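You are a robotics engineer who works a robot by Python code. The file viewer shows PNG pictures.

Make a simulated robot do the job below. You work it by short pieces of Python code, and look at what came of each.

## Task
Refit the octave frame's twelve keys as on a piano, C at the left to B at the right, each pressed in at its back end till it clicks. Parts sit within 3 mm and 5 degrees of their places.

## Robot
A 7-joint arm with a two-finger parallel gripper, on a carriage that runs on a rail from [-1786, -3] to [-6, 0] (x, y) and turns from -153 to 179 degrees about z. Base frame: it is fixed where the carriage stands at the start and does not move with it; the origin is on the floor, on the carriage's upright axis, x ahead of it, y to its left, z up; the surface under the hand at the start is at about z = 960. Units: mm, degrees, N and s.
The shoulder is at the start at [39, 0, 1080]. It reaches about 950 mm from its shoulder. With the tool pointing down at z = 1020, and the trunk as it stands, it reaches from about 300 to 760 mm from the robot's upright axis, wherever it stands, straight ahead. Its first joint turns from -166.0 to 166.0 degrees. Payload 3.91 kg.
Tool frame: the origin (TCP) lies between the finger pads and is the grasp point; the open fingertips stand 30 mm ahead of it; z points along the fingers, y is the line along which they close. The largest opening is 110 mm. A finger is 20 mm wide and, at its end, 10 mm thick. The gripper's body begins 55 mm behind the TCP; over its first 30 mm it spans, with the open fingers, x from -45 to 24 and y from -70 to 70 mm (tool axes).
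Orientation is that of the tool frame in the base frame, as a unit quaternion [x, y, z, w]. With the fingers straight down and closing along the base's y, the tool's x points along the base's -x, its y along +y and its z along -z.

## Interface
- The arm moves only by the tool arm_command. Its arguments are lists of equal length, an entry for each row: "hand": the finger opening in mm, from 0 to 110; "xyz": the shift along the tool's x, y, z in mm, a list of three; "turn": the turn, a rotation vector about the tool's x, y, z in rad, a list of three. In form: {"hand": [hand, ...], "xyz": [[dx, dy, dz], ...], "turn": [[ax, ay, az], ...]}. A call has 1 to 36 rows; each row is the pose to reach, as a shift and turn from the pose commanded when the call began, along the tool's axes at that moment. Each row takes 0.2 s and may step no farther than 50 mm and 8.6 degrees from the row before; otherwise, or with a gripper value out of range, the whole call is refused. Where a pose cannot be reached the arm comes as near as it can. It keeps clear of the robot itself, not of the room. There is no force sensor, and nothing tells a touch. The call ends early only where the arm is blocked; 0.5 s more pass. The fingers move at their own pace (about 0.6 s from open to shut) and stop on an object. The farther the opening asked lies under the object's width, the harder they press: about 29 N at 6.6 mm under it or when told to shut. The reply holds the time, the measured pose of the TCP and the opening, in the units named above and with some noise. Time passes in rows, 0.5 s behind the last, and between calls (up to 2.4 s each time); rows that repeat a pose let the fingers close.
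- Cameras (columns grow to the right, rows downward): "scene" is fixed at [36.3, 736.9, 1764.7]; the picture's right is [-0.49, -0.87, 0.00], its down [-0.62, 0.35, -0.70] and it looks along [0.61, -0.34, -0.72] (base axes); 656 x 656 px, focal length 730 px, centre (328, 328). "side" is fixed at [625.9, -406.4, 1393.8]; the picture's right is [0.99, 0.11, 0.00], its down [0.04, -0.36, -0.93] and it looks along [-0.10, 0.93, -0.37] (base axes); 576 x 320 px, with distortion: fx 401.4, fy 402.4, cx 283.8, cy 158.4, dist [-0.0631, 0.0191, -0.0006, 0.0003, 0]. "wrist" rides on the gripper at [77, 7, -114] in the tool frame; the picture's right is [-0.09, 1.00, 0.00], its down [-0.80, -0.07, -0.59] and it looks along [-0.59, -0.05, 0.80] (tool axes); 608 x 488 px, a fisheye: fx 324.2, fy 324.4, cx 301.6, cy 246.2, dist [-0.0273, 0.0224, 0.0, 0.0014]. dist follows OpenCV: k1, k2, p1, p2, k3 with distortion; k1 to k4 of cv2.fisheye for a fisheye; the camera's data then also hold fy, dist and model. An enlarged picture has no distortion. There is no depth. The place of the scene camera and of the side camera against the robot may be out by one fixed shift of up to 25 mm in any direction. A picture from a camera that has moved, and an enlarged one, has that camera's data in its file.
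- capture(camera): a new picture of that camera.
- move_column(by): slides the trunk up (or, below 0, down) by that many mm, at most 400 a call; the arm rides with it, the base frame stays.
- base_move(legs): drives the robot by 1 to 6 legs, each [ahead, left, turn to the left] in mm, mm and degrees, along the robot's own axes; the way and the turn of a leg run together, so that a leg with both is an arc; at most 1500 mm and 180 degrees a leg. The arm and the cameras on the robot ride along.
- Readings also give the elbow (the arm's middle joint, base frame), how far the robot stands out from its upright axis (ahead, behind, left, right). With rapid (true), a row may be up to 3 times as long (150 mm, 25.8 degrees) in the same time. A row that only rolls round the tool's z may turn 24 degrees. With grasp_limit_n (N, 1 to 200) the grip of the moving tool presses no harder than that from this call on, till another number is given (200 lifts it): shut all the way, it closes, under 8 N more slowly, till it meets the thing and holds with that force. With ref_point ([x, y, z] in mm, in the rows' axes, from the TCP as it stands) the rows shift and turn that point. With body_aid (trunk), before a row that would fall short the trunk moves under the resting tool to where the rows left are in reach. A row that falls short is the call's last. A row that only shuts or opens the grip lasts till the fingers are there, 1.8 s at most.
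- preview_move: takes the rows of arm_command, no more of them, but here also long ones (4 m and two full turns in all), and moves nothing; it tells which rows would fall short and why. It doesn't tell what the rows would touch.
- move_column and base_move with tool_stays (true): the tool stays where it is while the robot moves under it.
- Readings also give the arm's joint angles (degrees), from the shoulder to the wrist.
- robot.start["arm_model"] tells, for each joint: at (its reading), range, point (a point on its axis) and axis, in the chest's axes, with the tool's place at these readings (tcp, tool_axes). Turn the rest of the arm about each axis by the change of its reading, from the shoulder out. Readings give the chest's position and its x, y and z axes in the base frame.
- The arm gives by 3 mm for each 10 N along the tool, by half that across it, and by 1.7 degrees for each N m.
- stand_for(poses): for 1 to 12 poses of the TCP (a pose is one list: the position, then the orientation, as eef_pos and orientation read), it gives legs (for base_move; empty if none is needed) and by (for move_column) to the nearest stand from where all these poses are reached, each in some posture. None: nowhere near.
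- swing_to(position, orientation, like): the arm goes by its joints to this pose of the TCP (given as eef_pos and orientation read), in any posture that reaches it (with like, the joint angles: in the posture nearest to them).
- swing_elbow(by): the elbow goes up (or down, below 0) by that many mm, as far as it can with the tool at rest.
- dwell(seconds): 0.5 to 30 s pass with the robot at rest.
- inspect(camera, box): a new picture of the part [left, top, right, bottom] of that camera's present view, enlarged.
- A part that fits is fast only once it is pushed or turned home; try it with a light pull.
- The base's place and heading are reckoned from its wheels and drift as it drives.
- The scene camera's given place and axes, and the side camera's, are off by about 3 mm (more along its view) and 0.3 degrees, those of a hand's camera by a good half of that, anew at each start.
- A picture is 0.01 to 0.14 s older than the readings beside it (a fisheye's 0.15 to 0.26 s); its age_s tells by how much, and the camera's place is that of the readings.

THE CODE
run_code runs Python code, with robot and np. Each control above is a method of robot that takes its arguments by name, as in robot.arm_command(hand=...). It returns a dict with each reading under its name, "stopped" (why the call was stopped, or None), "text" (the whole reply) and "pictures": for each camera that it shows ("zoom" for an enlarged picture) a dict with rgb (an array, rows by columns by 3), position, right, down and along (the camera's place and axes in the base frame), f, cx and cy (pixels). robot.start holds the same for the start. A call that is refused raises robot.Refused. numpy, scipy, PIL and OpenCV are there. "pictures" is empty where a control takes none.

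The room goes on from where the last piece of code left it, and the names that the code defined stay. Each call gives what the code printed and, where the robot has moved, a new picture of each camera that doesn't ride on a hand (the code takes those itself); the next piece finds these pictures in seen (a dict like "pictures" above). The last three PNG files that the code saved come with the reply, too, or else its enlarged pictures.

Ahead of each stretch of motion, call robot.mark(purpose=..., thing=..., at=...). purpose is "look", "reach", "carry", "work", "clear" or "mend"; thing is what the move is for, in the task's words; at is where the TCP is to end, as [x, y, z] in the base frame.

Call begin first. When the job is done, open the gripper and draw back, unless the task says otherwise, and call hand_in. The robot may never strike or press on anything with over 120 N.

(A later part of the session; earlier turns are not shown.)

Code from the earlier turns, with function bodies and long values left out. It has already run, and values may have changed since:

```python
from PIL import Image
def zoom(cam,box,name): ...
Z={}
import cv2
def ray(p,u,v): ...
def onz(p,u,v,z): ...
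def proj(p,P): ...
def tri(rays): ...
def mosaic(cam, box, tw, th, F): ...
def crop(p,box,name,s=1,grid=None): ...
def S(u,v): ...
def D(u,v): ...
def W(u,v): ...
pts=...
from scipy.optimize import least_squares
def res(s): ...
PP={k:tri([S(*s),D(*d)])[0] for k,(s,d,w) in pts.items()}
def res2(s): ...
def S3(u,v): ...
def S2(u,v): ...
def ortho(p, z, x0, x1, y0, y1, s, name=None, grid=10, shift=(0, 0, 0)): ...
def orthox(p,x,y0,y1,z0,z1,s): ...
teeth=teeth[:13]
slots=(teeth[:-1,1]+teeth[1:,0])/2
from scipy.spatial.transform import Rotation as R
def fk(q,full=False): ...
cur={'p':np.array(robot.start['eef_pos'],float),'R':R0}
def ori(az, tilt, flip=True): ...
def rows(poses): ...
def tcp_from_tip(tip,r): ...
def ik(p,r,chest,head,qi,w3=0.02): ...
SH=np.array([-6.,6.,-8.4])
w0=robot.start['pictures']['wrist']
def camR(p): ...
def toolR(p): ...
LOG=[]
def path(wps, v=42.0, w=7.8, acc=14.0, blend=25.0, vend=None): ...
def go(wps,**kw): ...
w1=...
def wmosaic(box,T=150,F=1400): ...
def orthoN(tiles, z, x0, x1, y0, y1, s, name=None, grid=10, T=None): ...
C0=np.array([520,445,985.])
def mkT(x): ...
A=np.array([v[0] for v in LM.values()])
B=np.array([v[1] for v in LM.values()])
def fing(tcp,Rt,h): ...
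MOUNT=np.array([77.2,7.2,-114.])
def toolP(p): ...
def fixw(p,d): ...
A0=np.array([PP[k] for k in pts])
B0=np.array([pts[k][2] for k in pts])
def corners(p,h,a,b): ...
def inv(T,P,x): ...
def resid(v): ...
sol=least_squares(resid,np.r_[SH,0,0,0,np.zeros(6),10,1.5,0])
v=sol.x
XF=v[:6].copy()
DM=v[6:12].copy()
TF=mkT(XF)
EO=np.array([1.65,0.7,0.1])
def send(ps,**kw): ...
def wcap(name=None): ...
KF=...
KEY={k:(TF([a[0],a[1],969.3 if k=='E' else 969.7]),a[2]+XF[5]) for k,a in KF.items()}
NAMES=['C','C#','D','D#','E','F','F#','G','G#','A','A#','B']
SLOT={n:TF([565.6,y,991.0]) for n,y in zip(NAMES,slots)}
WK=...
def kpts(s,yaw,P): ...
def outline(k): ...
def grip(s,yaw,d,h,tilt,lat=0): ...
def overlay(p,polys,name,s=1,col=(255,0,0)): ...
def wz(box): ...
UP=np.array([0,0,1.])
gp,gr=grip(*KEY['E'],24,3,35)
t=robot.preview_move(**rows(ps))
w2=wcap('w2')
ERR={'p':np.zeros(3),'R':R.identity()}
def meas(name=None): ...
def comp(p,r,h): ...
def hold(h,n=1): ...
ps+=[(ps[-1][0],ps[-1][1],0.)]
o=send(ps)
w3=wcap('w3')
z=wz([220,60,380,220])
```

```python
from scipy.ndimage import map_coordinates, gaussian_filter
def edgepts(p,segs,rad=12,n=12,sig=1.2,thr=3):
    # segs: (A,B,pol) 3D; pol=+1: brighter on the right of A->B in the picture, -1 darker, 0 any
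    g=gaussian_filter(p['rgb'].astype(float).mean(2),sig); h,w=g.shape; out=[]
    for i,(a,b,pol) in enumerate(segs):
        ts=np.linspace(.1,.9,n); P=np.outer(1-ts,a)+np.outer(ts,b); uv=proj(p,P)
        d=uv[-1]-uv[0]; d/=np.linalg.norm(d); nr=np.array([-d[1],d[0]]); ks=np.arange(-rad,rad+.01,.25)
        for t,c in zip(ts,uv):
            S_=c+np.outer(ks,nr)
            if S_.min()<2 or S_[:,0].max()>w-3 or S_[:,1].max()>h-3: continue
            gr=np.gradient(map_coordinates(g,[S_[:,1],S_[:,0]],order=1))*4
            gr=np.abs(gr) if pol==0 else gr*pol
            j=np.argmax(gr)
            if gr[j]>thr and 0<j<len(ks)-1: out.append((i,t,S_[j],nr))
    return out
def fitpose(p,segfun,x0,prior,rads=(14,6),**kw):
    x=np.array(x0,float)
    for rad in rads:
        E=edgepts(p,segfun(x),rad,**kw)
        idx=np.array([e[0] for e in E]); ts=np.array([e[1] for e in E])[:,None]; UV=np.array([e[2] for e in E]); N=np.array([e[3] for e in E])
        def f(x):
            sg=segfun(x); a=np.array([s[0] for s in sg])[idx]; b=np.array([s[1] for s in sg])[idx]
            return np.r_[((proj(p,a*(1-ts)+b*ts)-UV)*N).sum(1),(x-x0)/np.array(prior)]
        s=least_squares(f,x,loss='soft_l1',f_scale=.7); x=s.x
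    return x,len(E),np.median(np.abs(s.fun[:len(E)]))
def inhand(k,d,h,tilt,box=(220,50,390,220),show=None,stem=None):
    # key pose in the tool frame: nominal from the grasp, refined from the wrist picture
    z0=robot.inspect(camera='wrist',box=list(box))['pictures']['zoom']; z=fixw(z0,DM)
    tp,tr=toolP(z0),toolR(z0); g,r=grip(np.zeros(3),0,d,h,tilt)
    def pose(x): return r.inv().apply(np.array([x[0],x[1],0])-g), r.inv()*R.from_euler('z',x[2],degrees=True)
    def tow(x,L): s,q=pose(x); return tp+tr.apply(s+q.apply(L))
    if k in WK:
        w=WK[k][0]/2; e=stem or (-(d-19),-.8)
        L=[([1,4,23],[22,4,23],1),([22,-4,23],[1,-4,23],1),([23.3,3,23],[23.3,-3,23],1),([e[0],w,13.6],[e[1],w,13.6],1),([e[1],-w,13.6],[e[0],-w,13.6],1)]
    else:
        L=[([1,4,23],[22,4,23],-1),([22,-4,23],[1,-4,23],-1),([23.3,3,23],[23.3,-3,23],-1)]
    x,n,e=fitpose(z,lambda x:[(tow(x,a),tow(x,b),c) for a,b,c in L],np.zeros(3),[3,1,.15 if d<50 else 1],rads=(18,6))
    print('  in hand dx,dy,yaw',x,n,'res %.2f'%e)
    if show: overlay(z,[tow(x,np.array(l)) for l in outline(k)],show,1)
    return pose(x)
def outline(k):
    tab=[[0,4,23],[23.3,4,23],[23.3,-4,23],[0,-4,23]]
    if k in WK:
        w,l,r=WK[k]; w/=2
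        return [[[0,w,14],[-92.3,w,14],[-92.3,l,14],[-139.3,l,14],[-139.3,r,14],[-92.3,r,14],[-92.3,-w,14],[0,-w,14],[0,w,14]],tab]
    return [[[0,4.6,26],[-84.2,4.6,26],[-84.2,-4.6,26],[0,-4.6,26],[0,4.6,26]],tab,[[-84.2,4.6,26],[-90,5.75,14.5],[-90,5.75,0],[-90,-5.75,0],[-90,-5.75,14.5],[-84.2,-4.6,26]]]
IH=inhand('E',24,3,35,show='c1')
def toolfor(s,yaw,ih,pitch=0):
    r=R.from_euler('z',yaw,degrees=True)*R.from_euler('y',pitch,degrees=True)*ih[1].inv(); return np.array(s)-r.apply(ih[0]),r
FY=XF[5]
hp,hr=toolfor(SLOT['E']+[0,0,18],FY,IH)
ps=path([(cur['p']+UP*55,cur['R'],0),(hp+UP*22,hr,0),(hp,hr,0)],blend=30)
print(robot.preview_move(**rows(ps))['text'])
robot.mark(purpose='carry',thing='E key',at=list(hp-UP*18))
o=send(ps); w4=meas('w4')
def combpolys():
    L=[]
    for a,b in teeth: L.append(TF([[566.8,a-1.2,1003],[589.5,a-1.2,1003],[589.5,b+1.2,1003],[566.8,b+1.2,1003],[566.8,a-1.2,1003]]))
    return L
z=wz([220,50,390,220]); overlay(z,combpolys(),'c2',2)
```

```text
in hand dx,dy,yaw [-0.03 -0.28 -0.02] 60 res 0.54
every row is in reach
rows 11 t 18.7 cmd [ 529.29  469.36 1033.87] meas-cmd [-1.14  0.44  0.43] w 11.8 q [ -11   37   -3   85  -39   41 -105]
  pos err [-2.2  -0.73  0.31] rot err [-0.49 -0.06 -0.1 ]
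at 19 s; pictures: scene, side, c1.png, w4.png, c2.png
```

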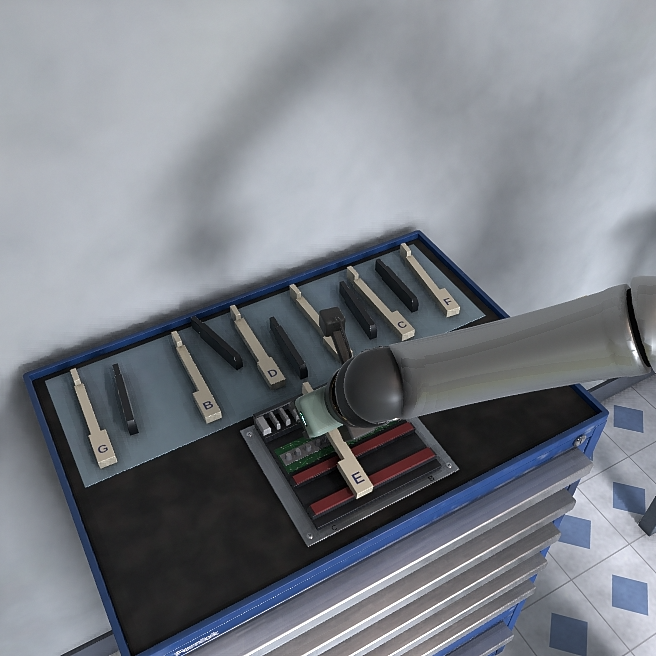

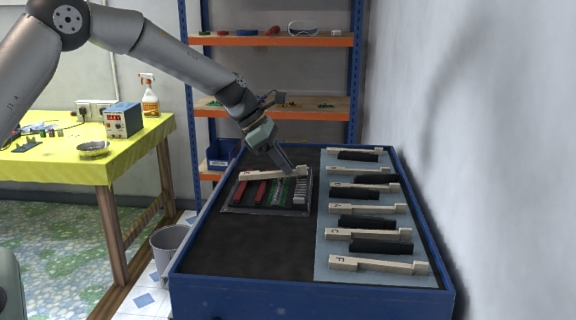

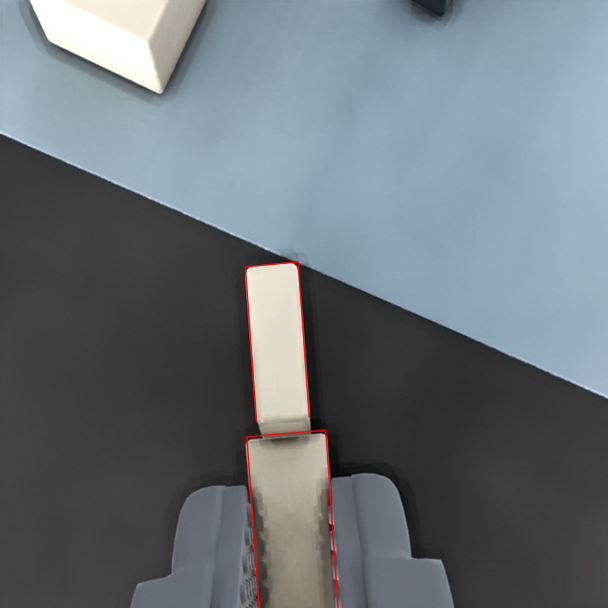

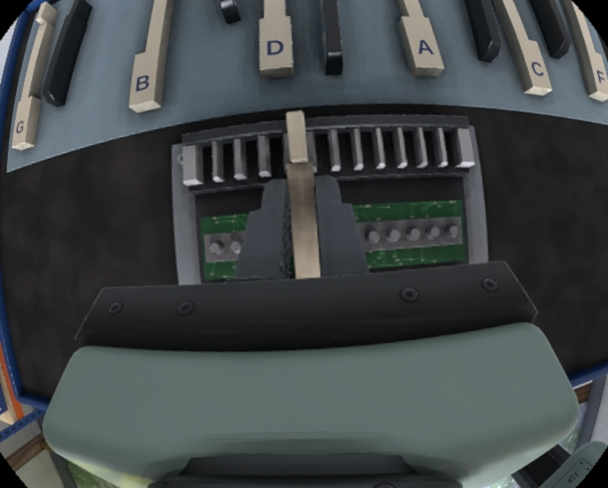

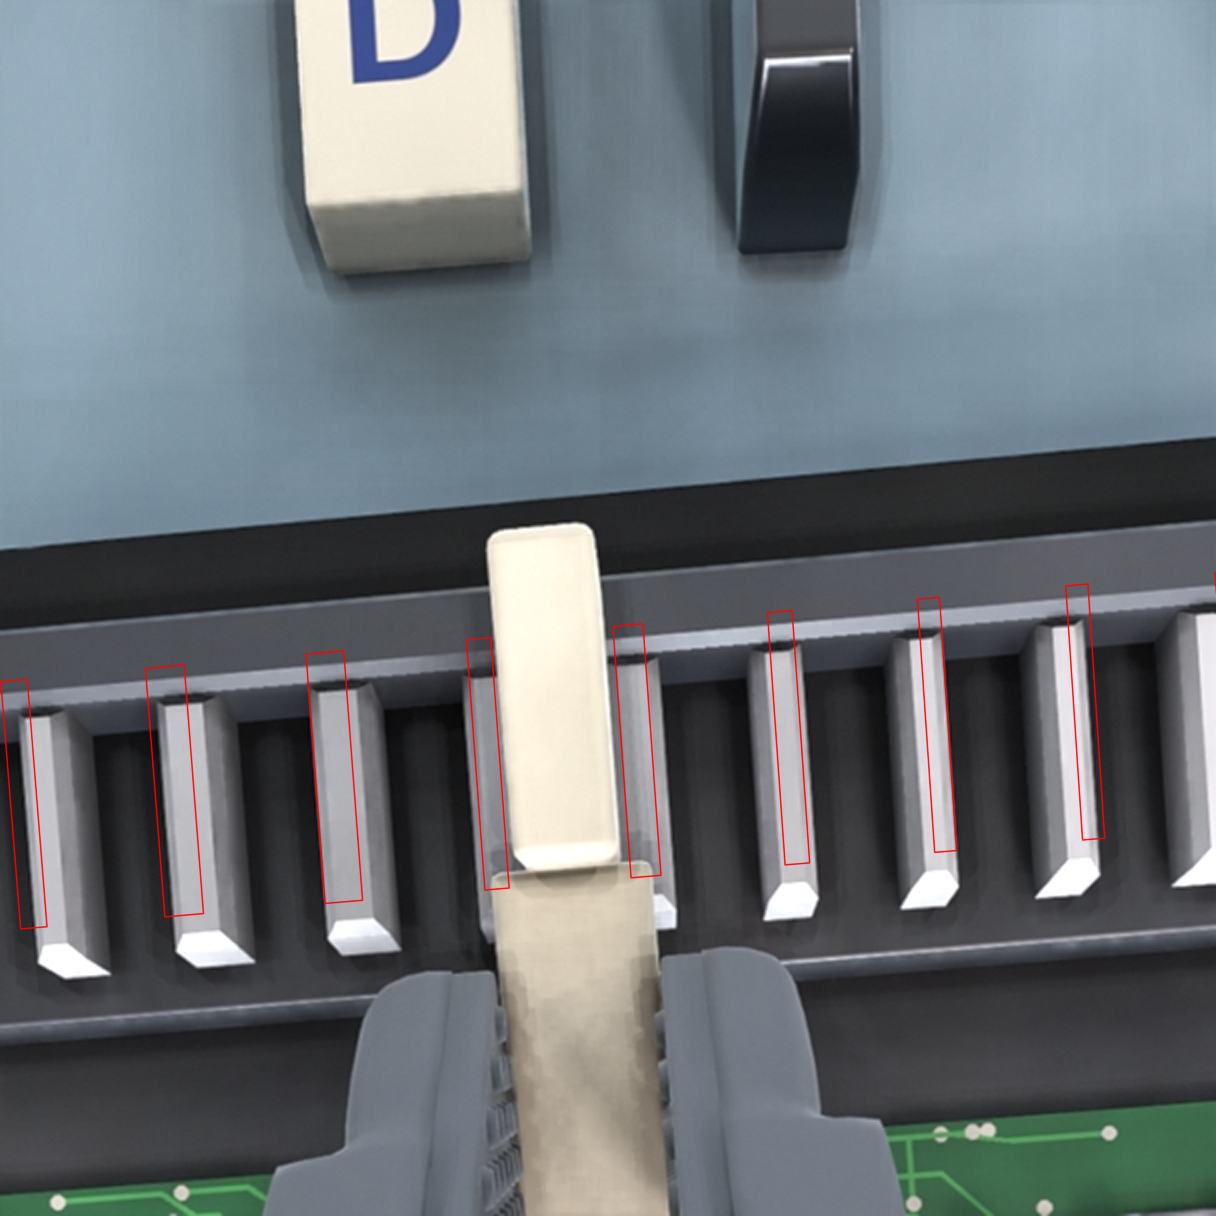

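```python
w4=meas()
z=wz([220,50,390,220]); overlay(z,combpolys(),'c2',1)
def TFi(P): return inv(TF,np.array(P,float),XF)
zs=robot.inspect(camera='side',box=[225,155,321,209])['pictures']['zoom']
tp,tr=toolP(w4),toolR(w4)
overlay(zs,[TFi(tp+tr.apply(IH[0]+IH[1].apply(L))) for L in outline('E')],'c1',2)
zc=robot.inspect(camera='scene',box=[290,400,400,510])['pictures']['zoom']
overlay(zc,[TFi(tp+tr.apply(IH[0]+IH[1].apply(L))) for L in outline('E')],'c3',1)
```

```text
pos err [-2.2  -0.73  0.31] rot err [-0.49 -0.06 -0.1 ]
at 19 s; pictures: c2.png, c1.png, c3.png
```

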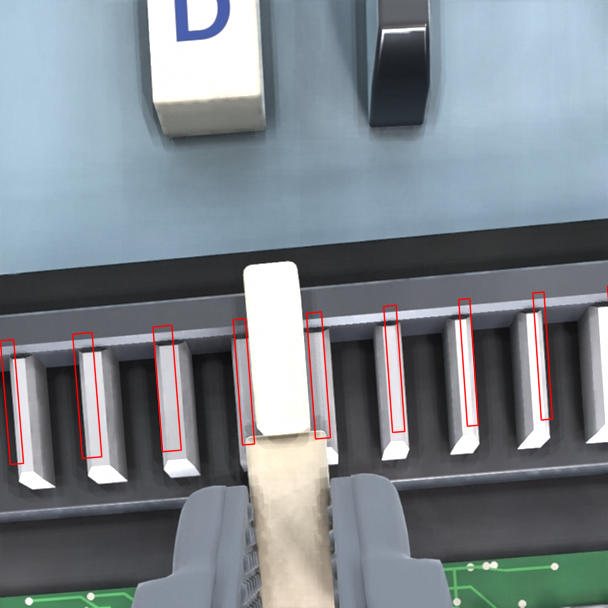

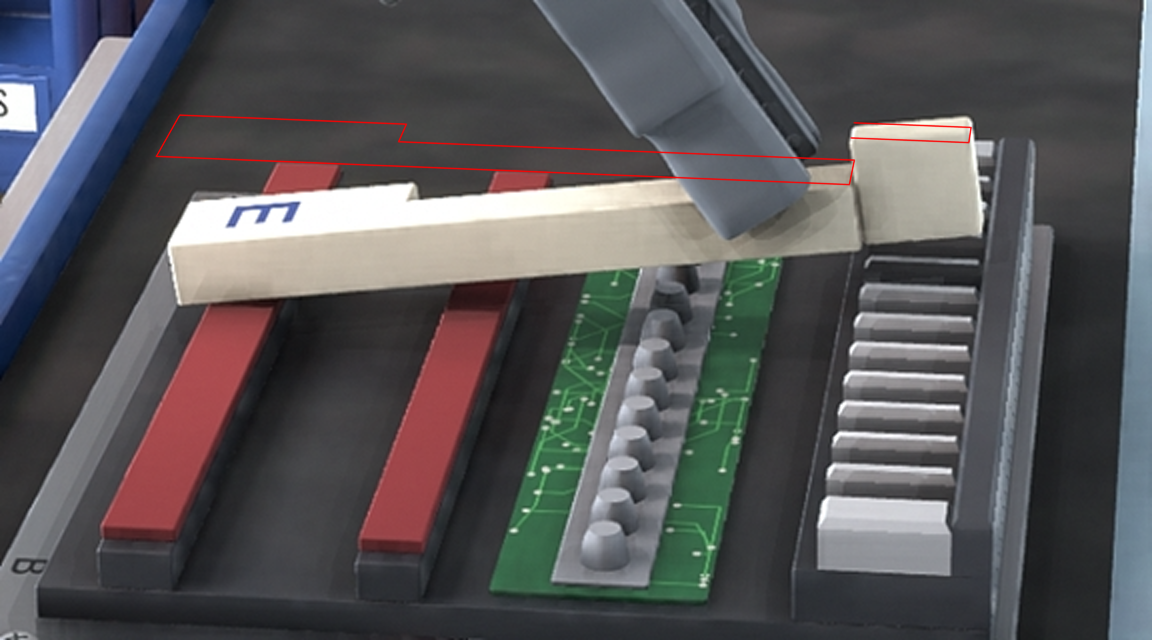

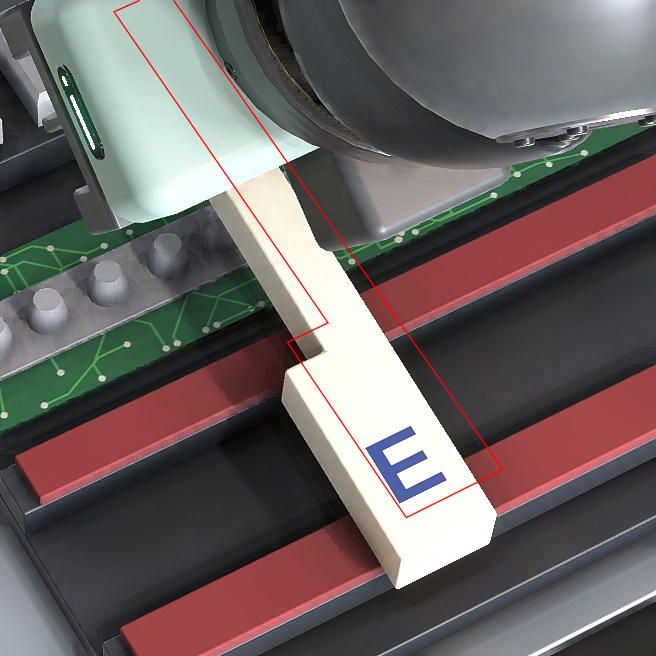

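```python
o=robot.dwell(seconds=0.5); print(np.array(o['eef_pos'])+EO-cur['p'],o['width'])
w4=meas()
z=wz([220,50,390,220]); overlay(z,combpolys(),'c2',2); print(z['age_s'])
```

```text
[-1.24  0.64  0.63] 11.8
  pos err [-2.34 -0.64  0.51] rot err [-0.49 -0.05 -0.06]
0.246
at 19 s; pictures: scene, side, c2.png
```

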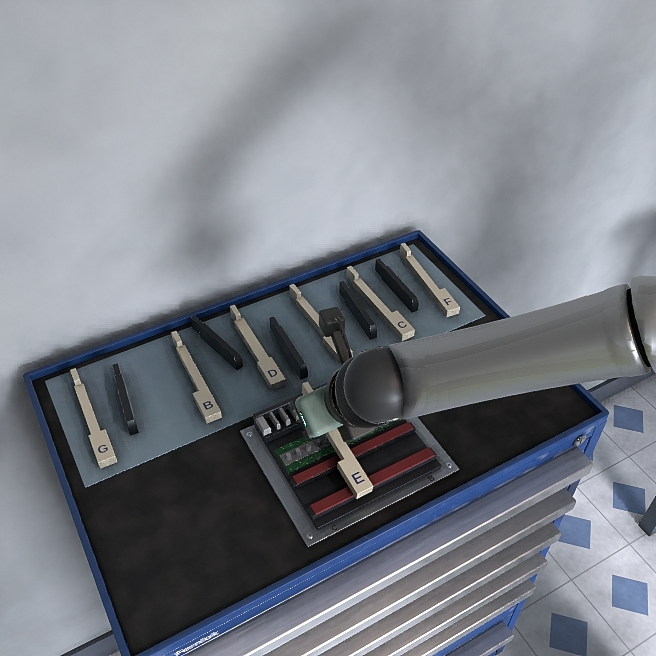

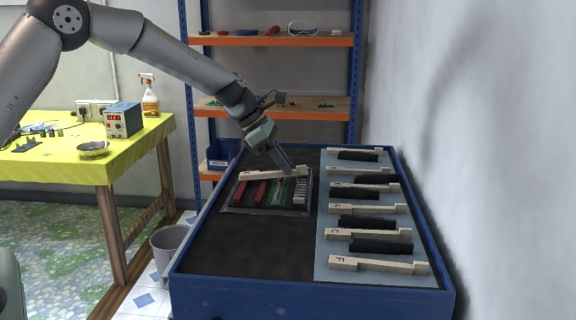

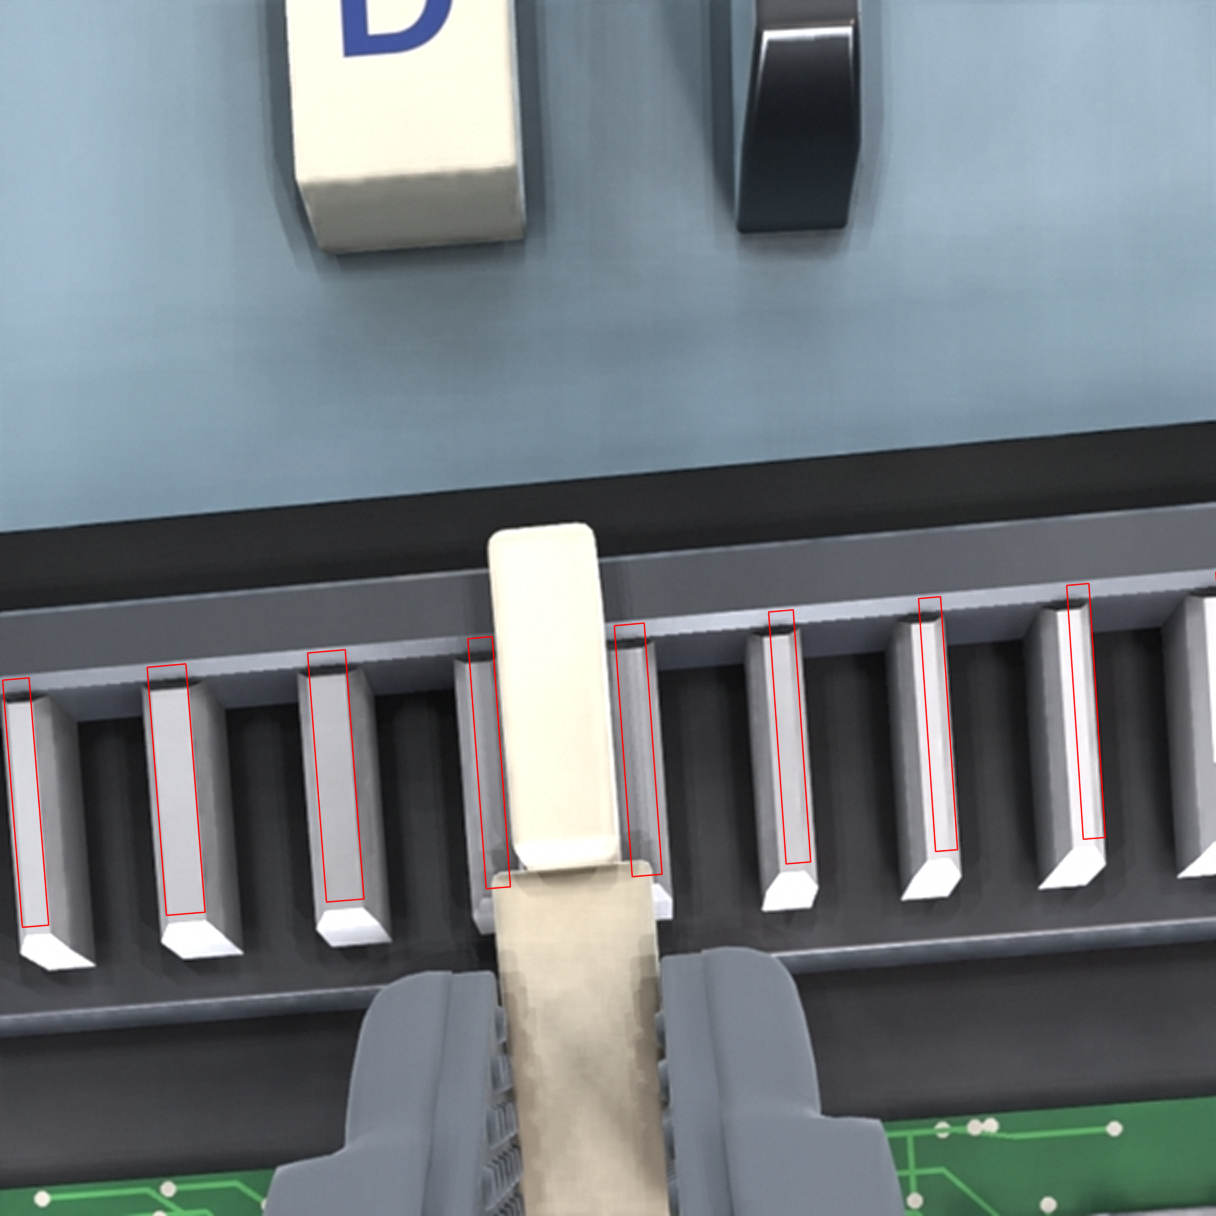

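```python
CC=np.array([577.6,444.8,997.])
def combT(x):
    return lambda P: TF(R.from_euler('z',x[3],degrees=True).apply(np.array(P,float)-CC)+CC)+x[:3]
def combsegs(p,x,use):
    T=combT(x); c=np.array(p['position']); cF=TFi(c); sg=[]
    for i,sides in use:
        a,b=teeth[i]
        for sd,y,ins in ((1,a,-1.2),(-1,b,1.2)):
            if (sd==1 and 'l' not in sides) or (sd==-1 and 'r' not in sides): continue
            cand=[(y,991.),(y,999.5),(y+ins,1003.)]
            yy,zz=max(cand,key=lambda e: sd*(e[0]-cF[1])/(cF[2]-e[1]))
            A_,B_=T([570,yy,zz]),T([585,yy,zz])
            sg.append((A_,B_,1) if sd==1 else (B_,A_,1))
        if 'b' in sides: sg.append((T([588.3,a-1.4,1003]),T([588.3,b+1.4,1003]),1))
        if 'f' in sides: sg.append((T([565.6,b+.3,991]),T([565.6,a-.3,991]),1))
    return sg
def combfit(use,box=(175,20,485,250),show=None):
    zs_=[wz([175,45,345,215]),wz([315,35,485,205])] if box is None else [wz(list(box))]
    z=zs_[0]
    x,n,e=fitpose(z,lambda x:combsegs(z,x,use),np.zeros(4),[3,3,2,.5],rads=(6,3),n=6,sig=.8)
    print('  comb dx,dy,dz,yaw',x,n,'res %.2f'%e)
    if show: overlay(z,[np.array(s[:2]) for s in combsegs(z,x,use)],show,2)
    return x
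use=[(i,'lrbf') for i in range(13) if i not in (4,5)]
CX=combfit(use,show='c1')
CX2=combfit([u for u in use if 1<=u[0]<=8],box=(220,50,390,220))
zs=robot.inspect(camera='side',box=[225,155,321,209])['pictures']['zoom']
zc=robot.inspect(camera='scene',box=[290,400,400,510])['pictures']['zoom']
Image.fromarray(zs['rgb']).resize((1152,640),Image.BICUBIC).save('c2.png')
print('front bottom R',tri([ray(zs,178/2,304/2),ray(zc,491,546)]),'front top L',onz(zc,395,556,1009))
```

```text
comb dx,dy,dz,yaw [-0.53  0.46 -0.79 -0.02] 257 res 0.47
  comb dx,dy,dz,yaw [-0.66  0.44 -0.34 -0.03] 140 res 0.96
front bottom R (array([427.1 , 455.77, 990.6 ]), [0.37578621223599656, 0.3757862122358602]) front top L [ 424.84  480.2  1009.  ]
at 19 s; pictures: c1.png, c2.png
```

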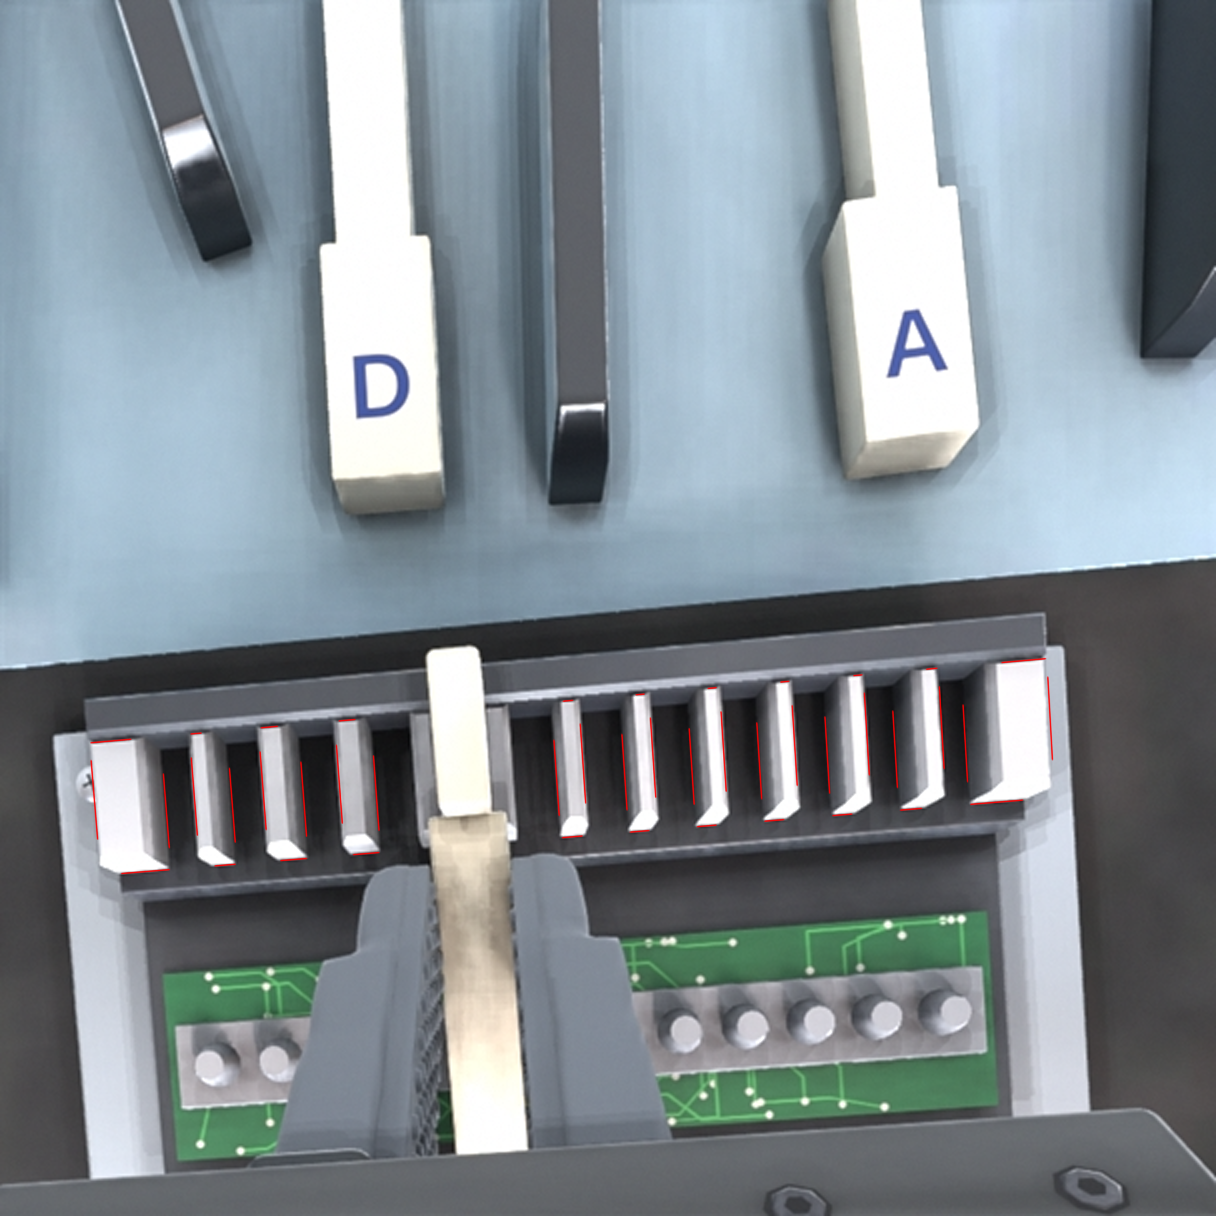

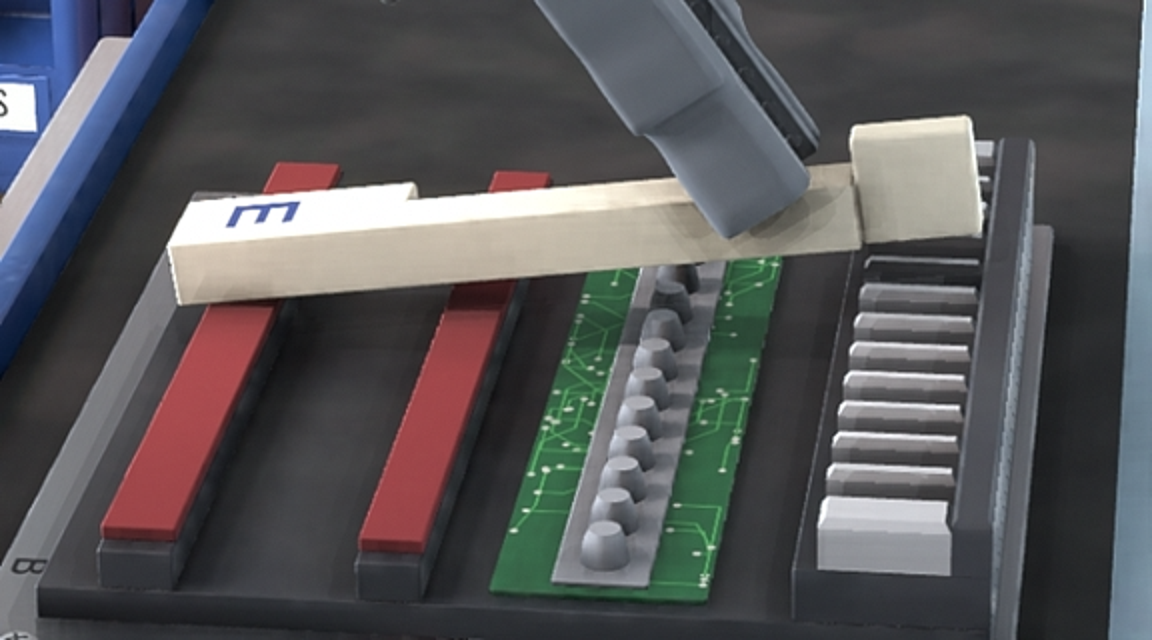

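```python
CX=np.array([-.55,.45,-.5,-.02])
def slotW(n,cx): return combT(cx)([565.6,slots[NAMES.index(n)],991.])
IH=(IH[0]+IH[1].apply([-.4,0,0]),IH[1])
def seat(n,ih,dz,h=0,cx=None,pitch=0):
    cx=CX if cx is None else cx
    p_,r_=toolfor(slotW(n,cx)+[0,0,dz],FY+cx[3],ih,pitch); return comp(p_,r_,h)
ps=[seat('E',IH,dz) for dz in (16,13,10,7,4,2,1,1)]
o=send(ps); w5=wcap()
def sidez(name,box=(225,155,321,209),polys=(),s=2):
    zs=robot.inspect(camera='side',box=list(box))['pictures']['zoom']; overlay(zs,polys,name,s); return zs
def seated(n): 
    return [np.array([565.6,slots[NAMES.index(n)],991.])+np.array(L) for L in outline(n if n in WK else 'k')]
zs=sidez('c1',polys=seated('E'))
z=wz([220,50,390,220]); overlay(z,[],'c2',1)
```

```text
rows 8 t 20.9 cmd [ 531.49  470.47 1015.86] meas-cmd [-2.34 -0.87 10.64] w 11.8 q [ -11   38   -4   86  -40   38 -103]
  pos err [-3.16 -0.38 13.29] rot err [ 0.04 -0.8   0.07]
at 21 s; pictures: scene, side, c1.png, c2.png
```

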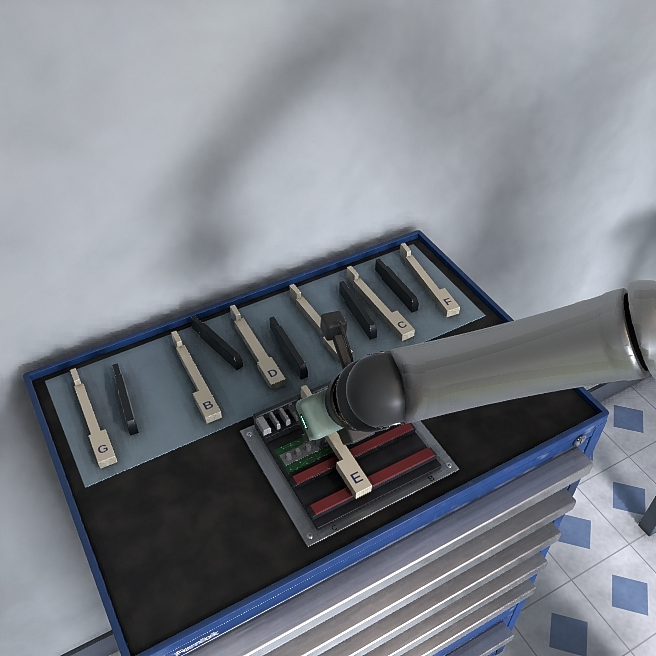

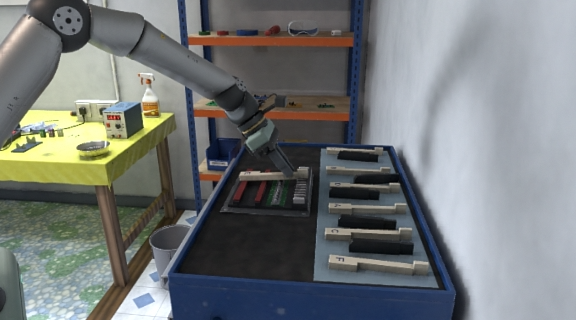

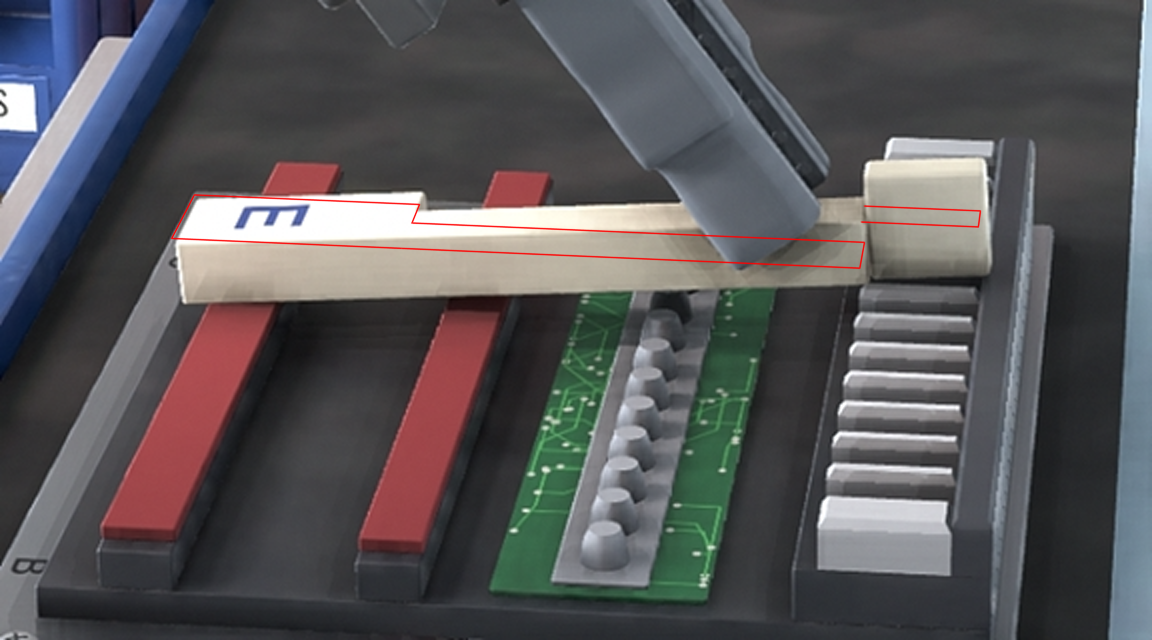

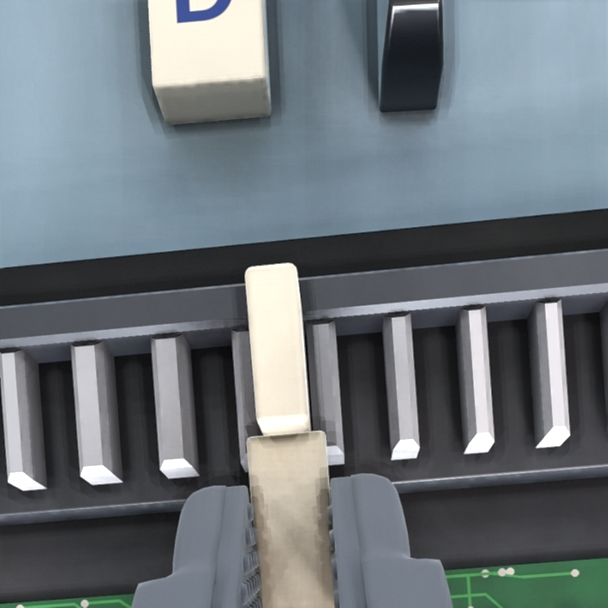

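```python
def sidecrop(name,cx,cy,polys=(),s=5,w=130,h=110):
    zs=robot.inspect(camera='side',box=[225,155,321,209])['pictures']['zoom']
    q=dict(zs); q['rgb']=zs['rgb'][cy-h//2:cy+h//2,cx-w//2:cx+w//2]; q['cx']=zs['cx']-(cx-w//2); q['cy']=zs['cy']-(cy-h//2)
    overlay(q,polys,name,s); return q
def teethpolys(idx):
    return [np.array([[566.9,teeth[i][1]+1.2,1003],[565.6,teeth[i][1],999.5],[589.6,teeth[i][1],999.5],[588.3,teeth[i][1]+1.2,1003]]) for i in idx]
q1=sidecrop('c1',465,125,teethpolys([7,8]),8,130,130)
robot.mark(purpose='mend',thing='E key',at=list(seat('E',IH,15)[0]))
o=send([seat('E',IH,dz) for dz in (6,11,15,15,15)]); w5=wcap()
q2=sidecrop('c2',465,125,teethpolys([7,8]),8,130,130)
z=wz([250,85,350,185]); overlay(z,[],'c3',2)
```

```text
rows 5 t 22.0 cmd [ 531.49  470.47 1029.86] meas-cmd [-0.04 -0.97 -1.36] w 11.8 q [ -10   37   -3   85  -39   39 -104]
  pos err [-1.42 -2.19 -0.98] rot err [-0.13  0.02  0.05]
at 22 s; pictures: scene, side, c1.png, c2.png, c3.png
```

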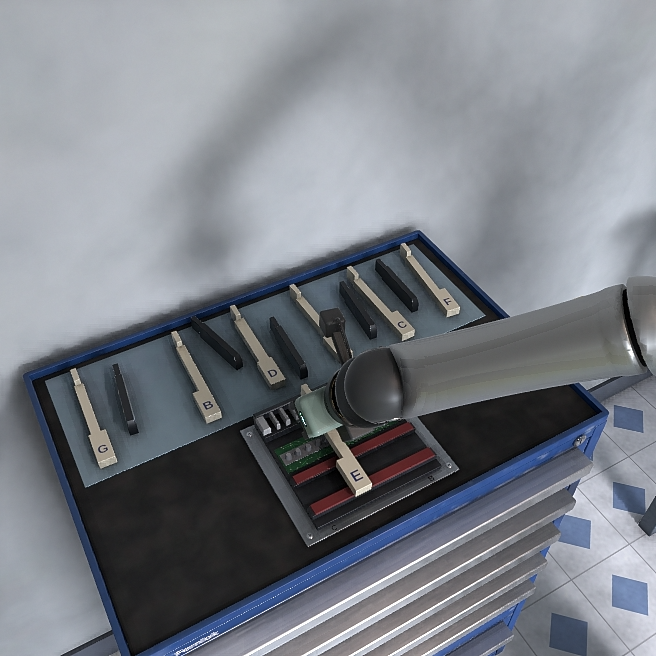

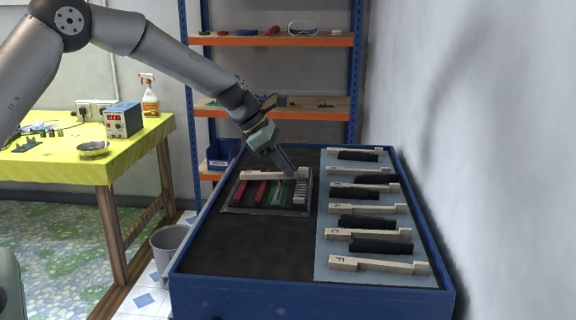

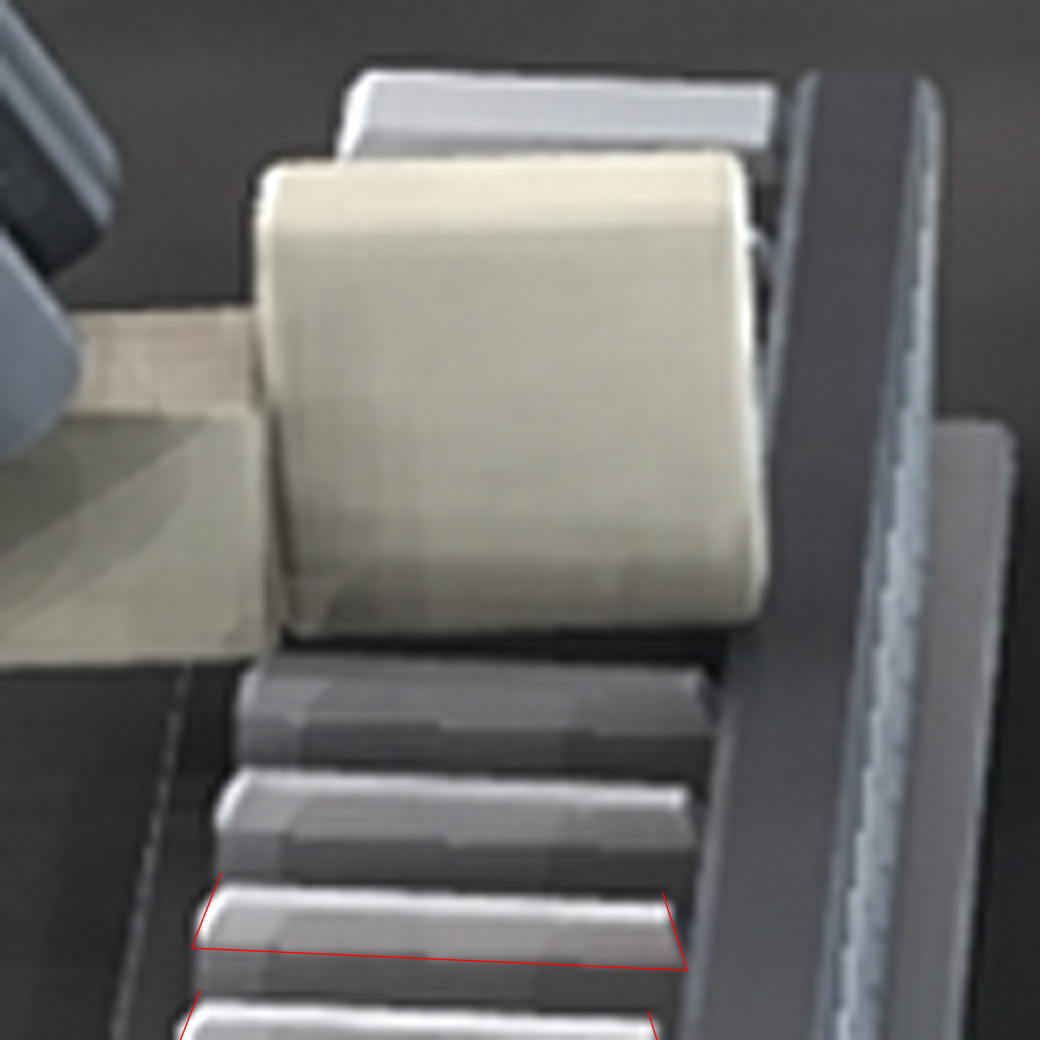

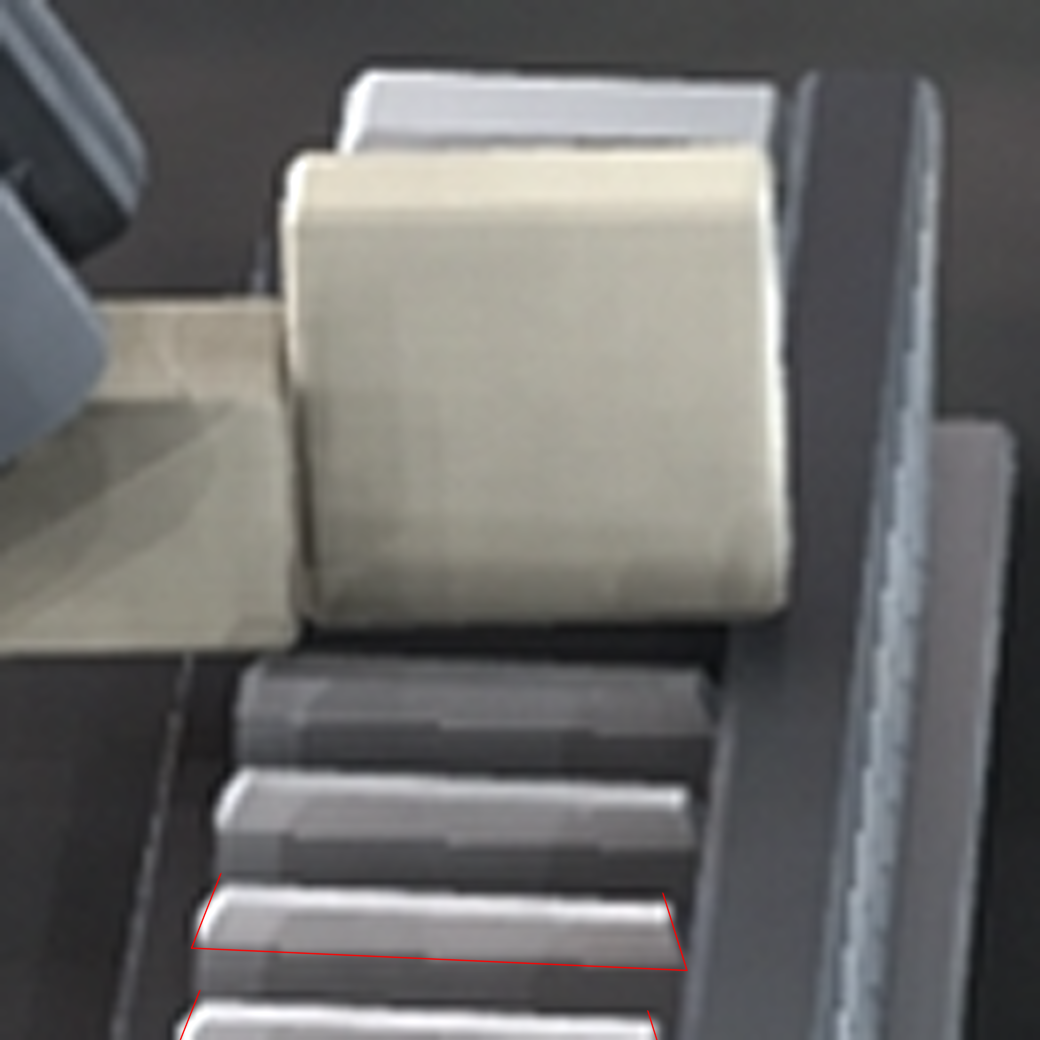

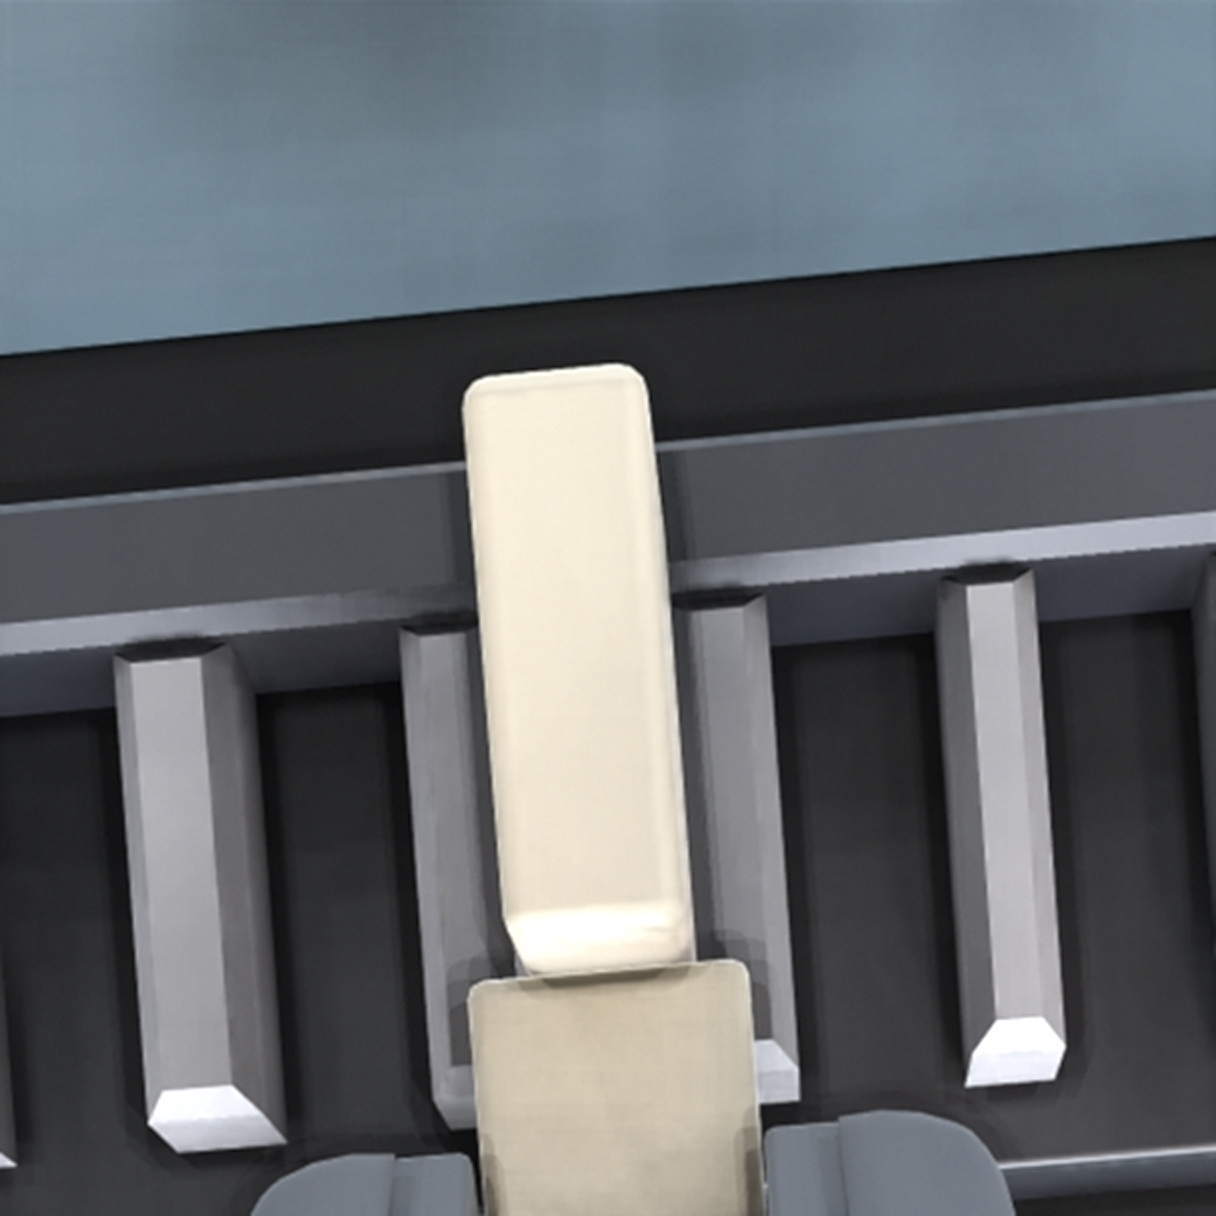

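```python
def wF(z,u,v,zF,s=2):
    u=(u+.5)/s-.5; v=(v+.5)/s-.5
    return TFi(onz(z,u,v,TF([570,460,zF])[2]))
def sY(q,u,v,y,s=8):
    o_,d=ray(q,(u+.5)/s-.5,(v+.5)/s-.5); return o_+d*(y-o_[1])/d[1]
print('side: shoulder top',sY(q2,285,402,457),'bottom',sY(q2,300,645,457),'tab top back',sY(q2,772,205,459.5),'tab bottom back',sY(q2,790,610,459.5),'tooth5 front',sY(q2,237,720,454),'finger up edge',sY(q2,108,340,452))
print('wrist: shoulder',wF(z,610,970,1017.5),'tab back',wF(z,553,369,1028),'tooth6 top back',wF(z,988,583,1003),'top front',wF(z,1015,1018,1003),'bottom front',wF(z,1011,1083,991),'wall foot',wF(z,850,642,991))
print('cam',TFi(z['position']))
tp,tr=toolP(w5),toolR(w5); print('nominal shoulder',TFi(tp+tr.apply(IH[0])),'finger up edge',TFi(tp+tr.apply([10,10,30])))
print('tri shoulder top R',tri([(TFi(ray(z,748/2,961/2)[0]),ray(z,748/2,961/2)[1]),ray(q2,285/8,402/8)]))
```

```text
side: shoulder top [ 567.79  457.   1015.37] bottom [ 568.71  457.   1002.2 ] tab top back [ 591.56  459.5  1025.98] tab bottom back [ 592.94  459.5  1004.14] tooth5 front [565.82 454.   999.33] finger up edge [ 559.35  452.   1020.49]
wrist: shoulder [ 566.37  462.44 1017.5 ] tab back [ 589.19  462.59 1028.01] tooth6 top back [ 587.08  443.21 1003.01] top front [ 565.76  443.3  1002.99] bottom front [564.89 442.88 990.99] wall foot [588.69 449.8  991.01]
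cam [ 530.13  455.26 1171.93]
nominal shoulder [ 565.94  462.61 1003.98] finger up edge [ 558.78  452.78 1018.39]
tri shoulder top R (array([ 567.35,  456.31, 1015.29]), [0.6816734669825385, 0.6816734669824801])
at 22 s; pictures: none, as the robot has not moved
```

```python
base_p=seat('E',IH,0)[0]; base_r=seat('E',IH,0)[1]
def rel(dx,dz,h=0,dy=0): return (base_p+[dx,dy,dz],base_r,h)
robot.mark(purpose='carry',thing='E key',at=list(base_p))
o=send([rel(-2.5,15.5),rel(-3.5,14),rel(-3.5,11),rel(-3.5,8),rel(-3.5,6),rel(-3.5,6)]); w5=wcap()
zs=sidez('c1',polys=seated('E'))
q2=sidecrop('c2',465,135,teethpolys([7,8]),6,130,130)
z=wz([250,85,350,185]); overlay(z,[],'c3',1)
```

```text
rows 6 t 23.4 cmd [ 527.99  470.47 1020.86] meas-cmd [-1.04 -0.47  0.24] w 11.8 q [ -11   38   -3   86  -39   39 -103]
  pos err [-0.12  0.79  1.22] rot err [-0.14  0.19  0.02]
at 23 s; pictures: scene, side, c1.png, c2.png, c3.png
```

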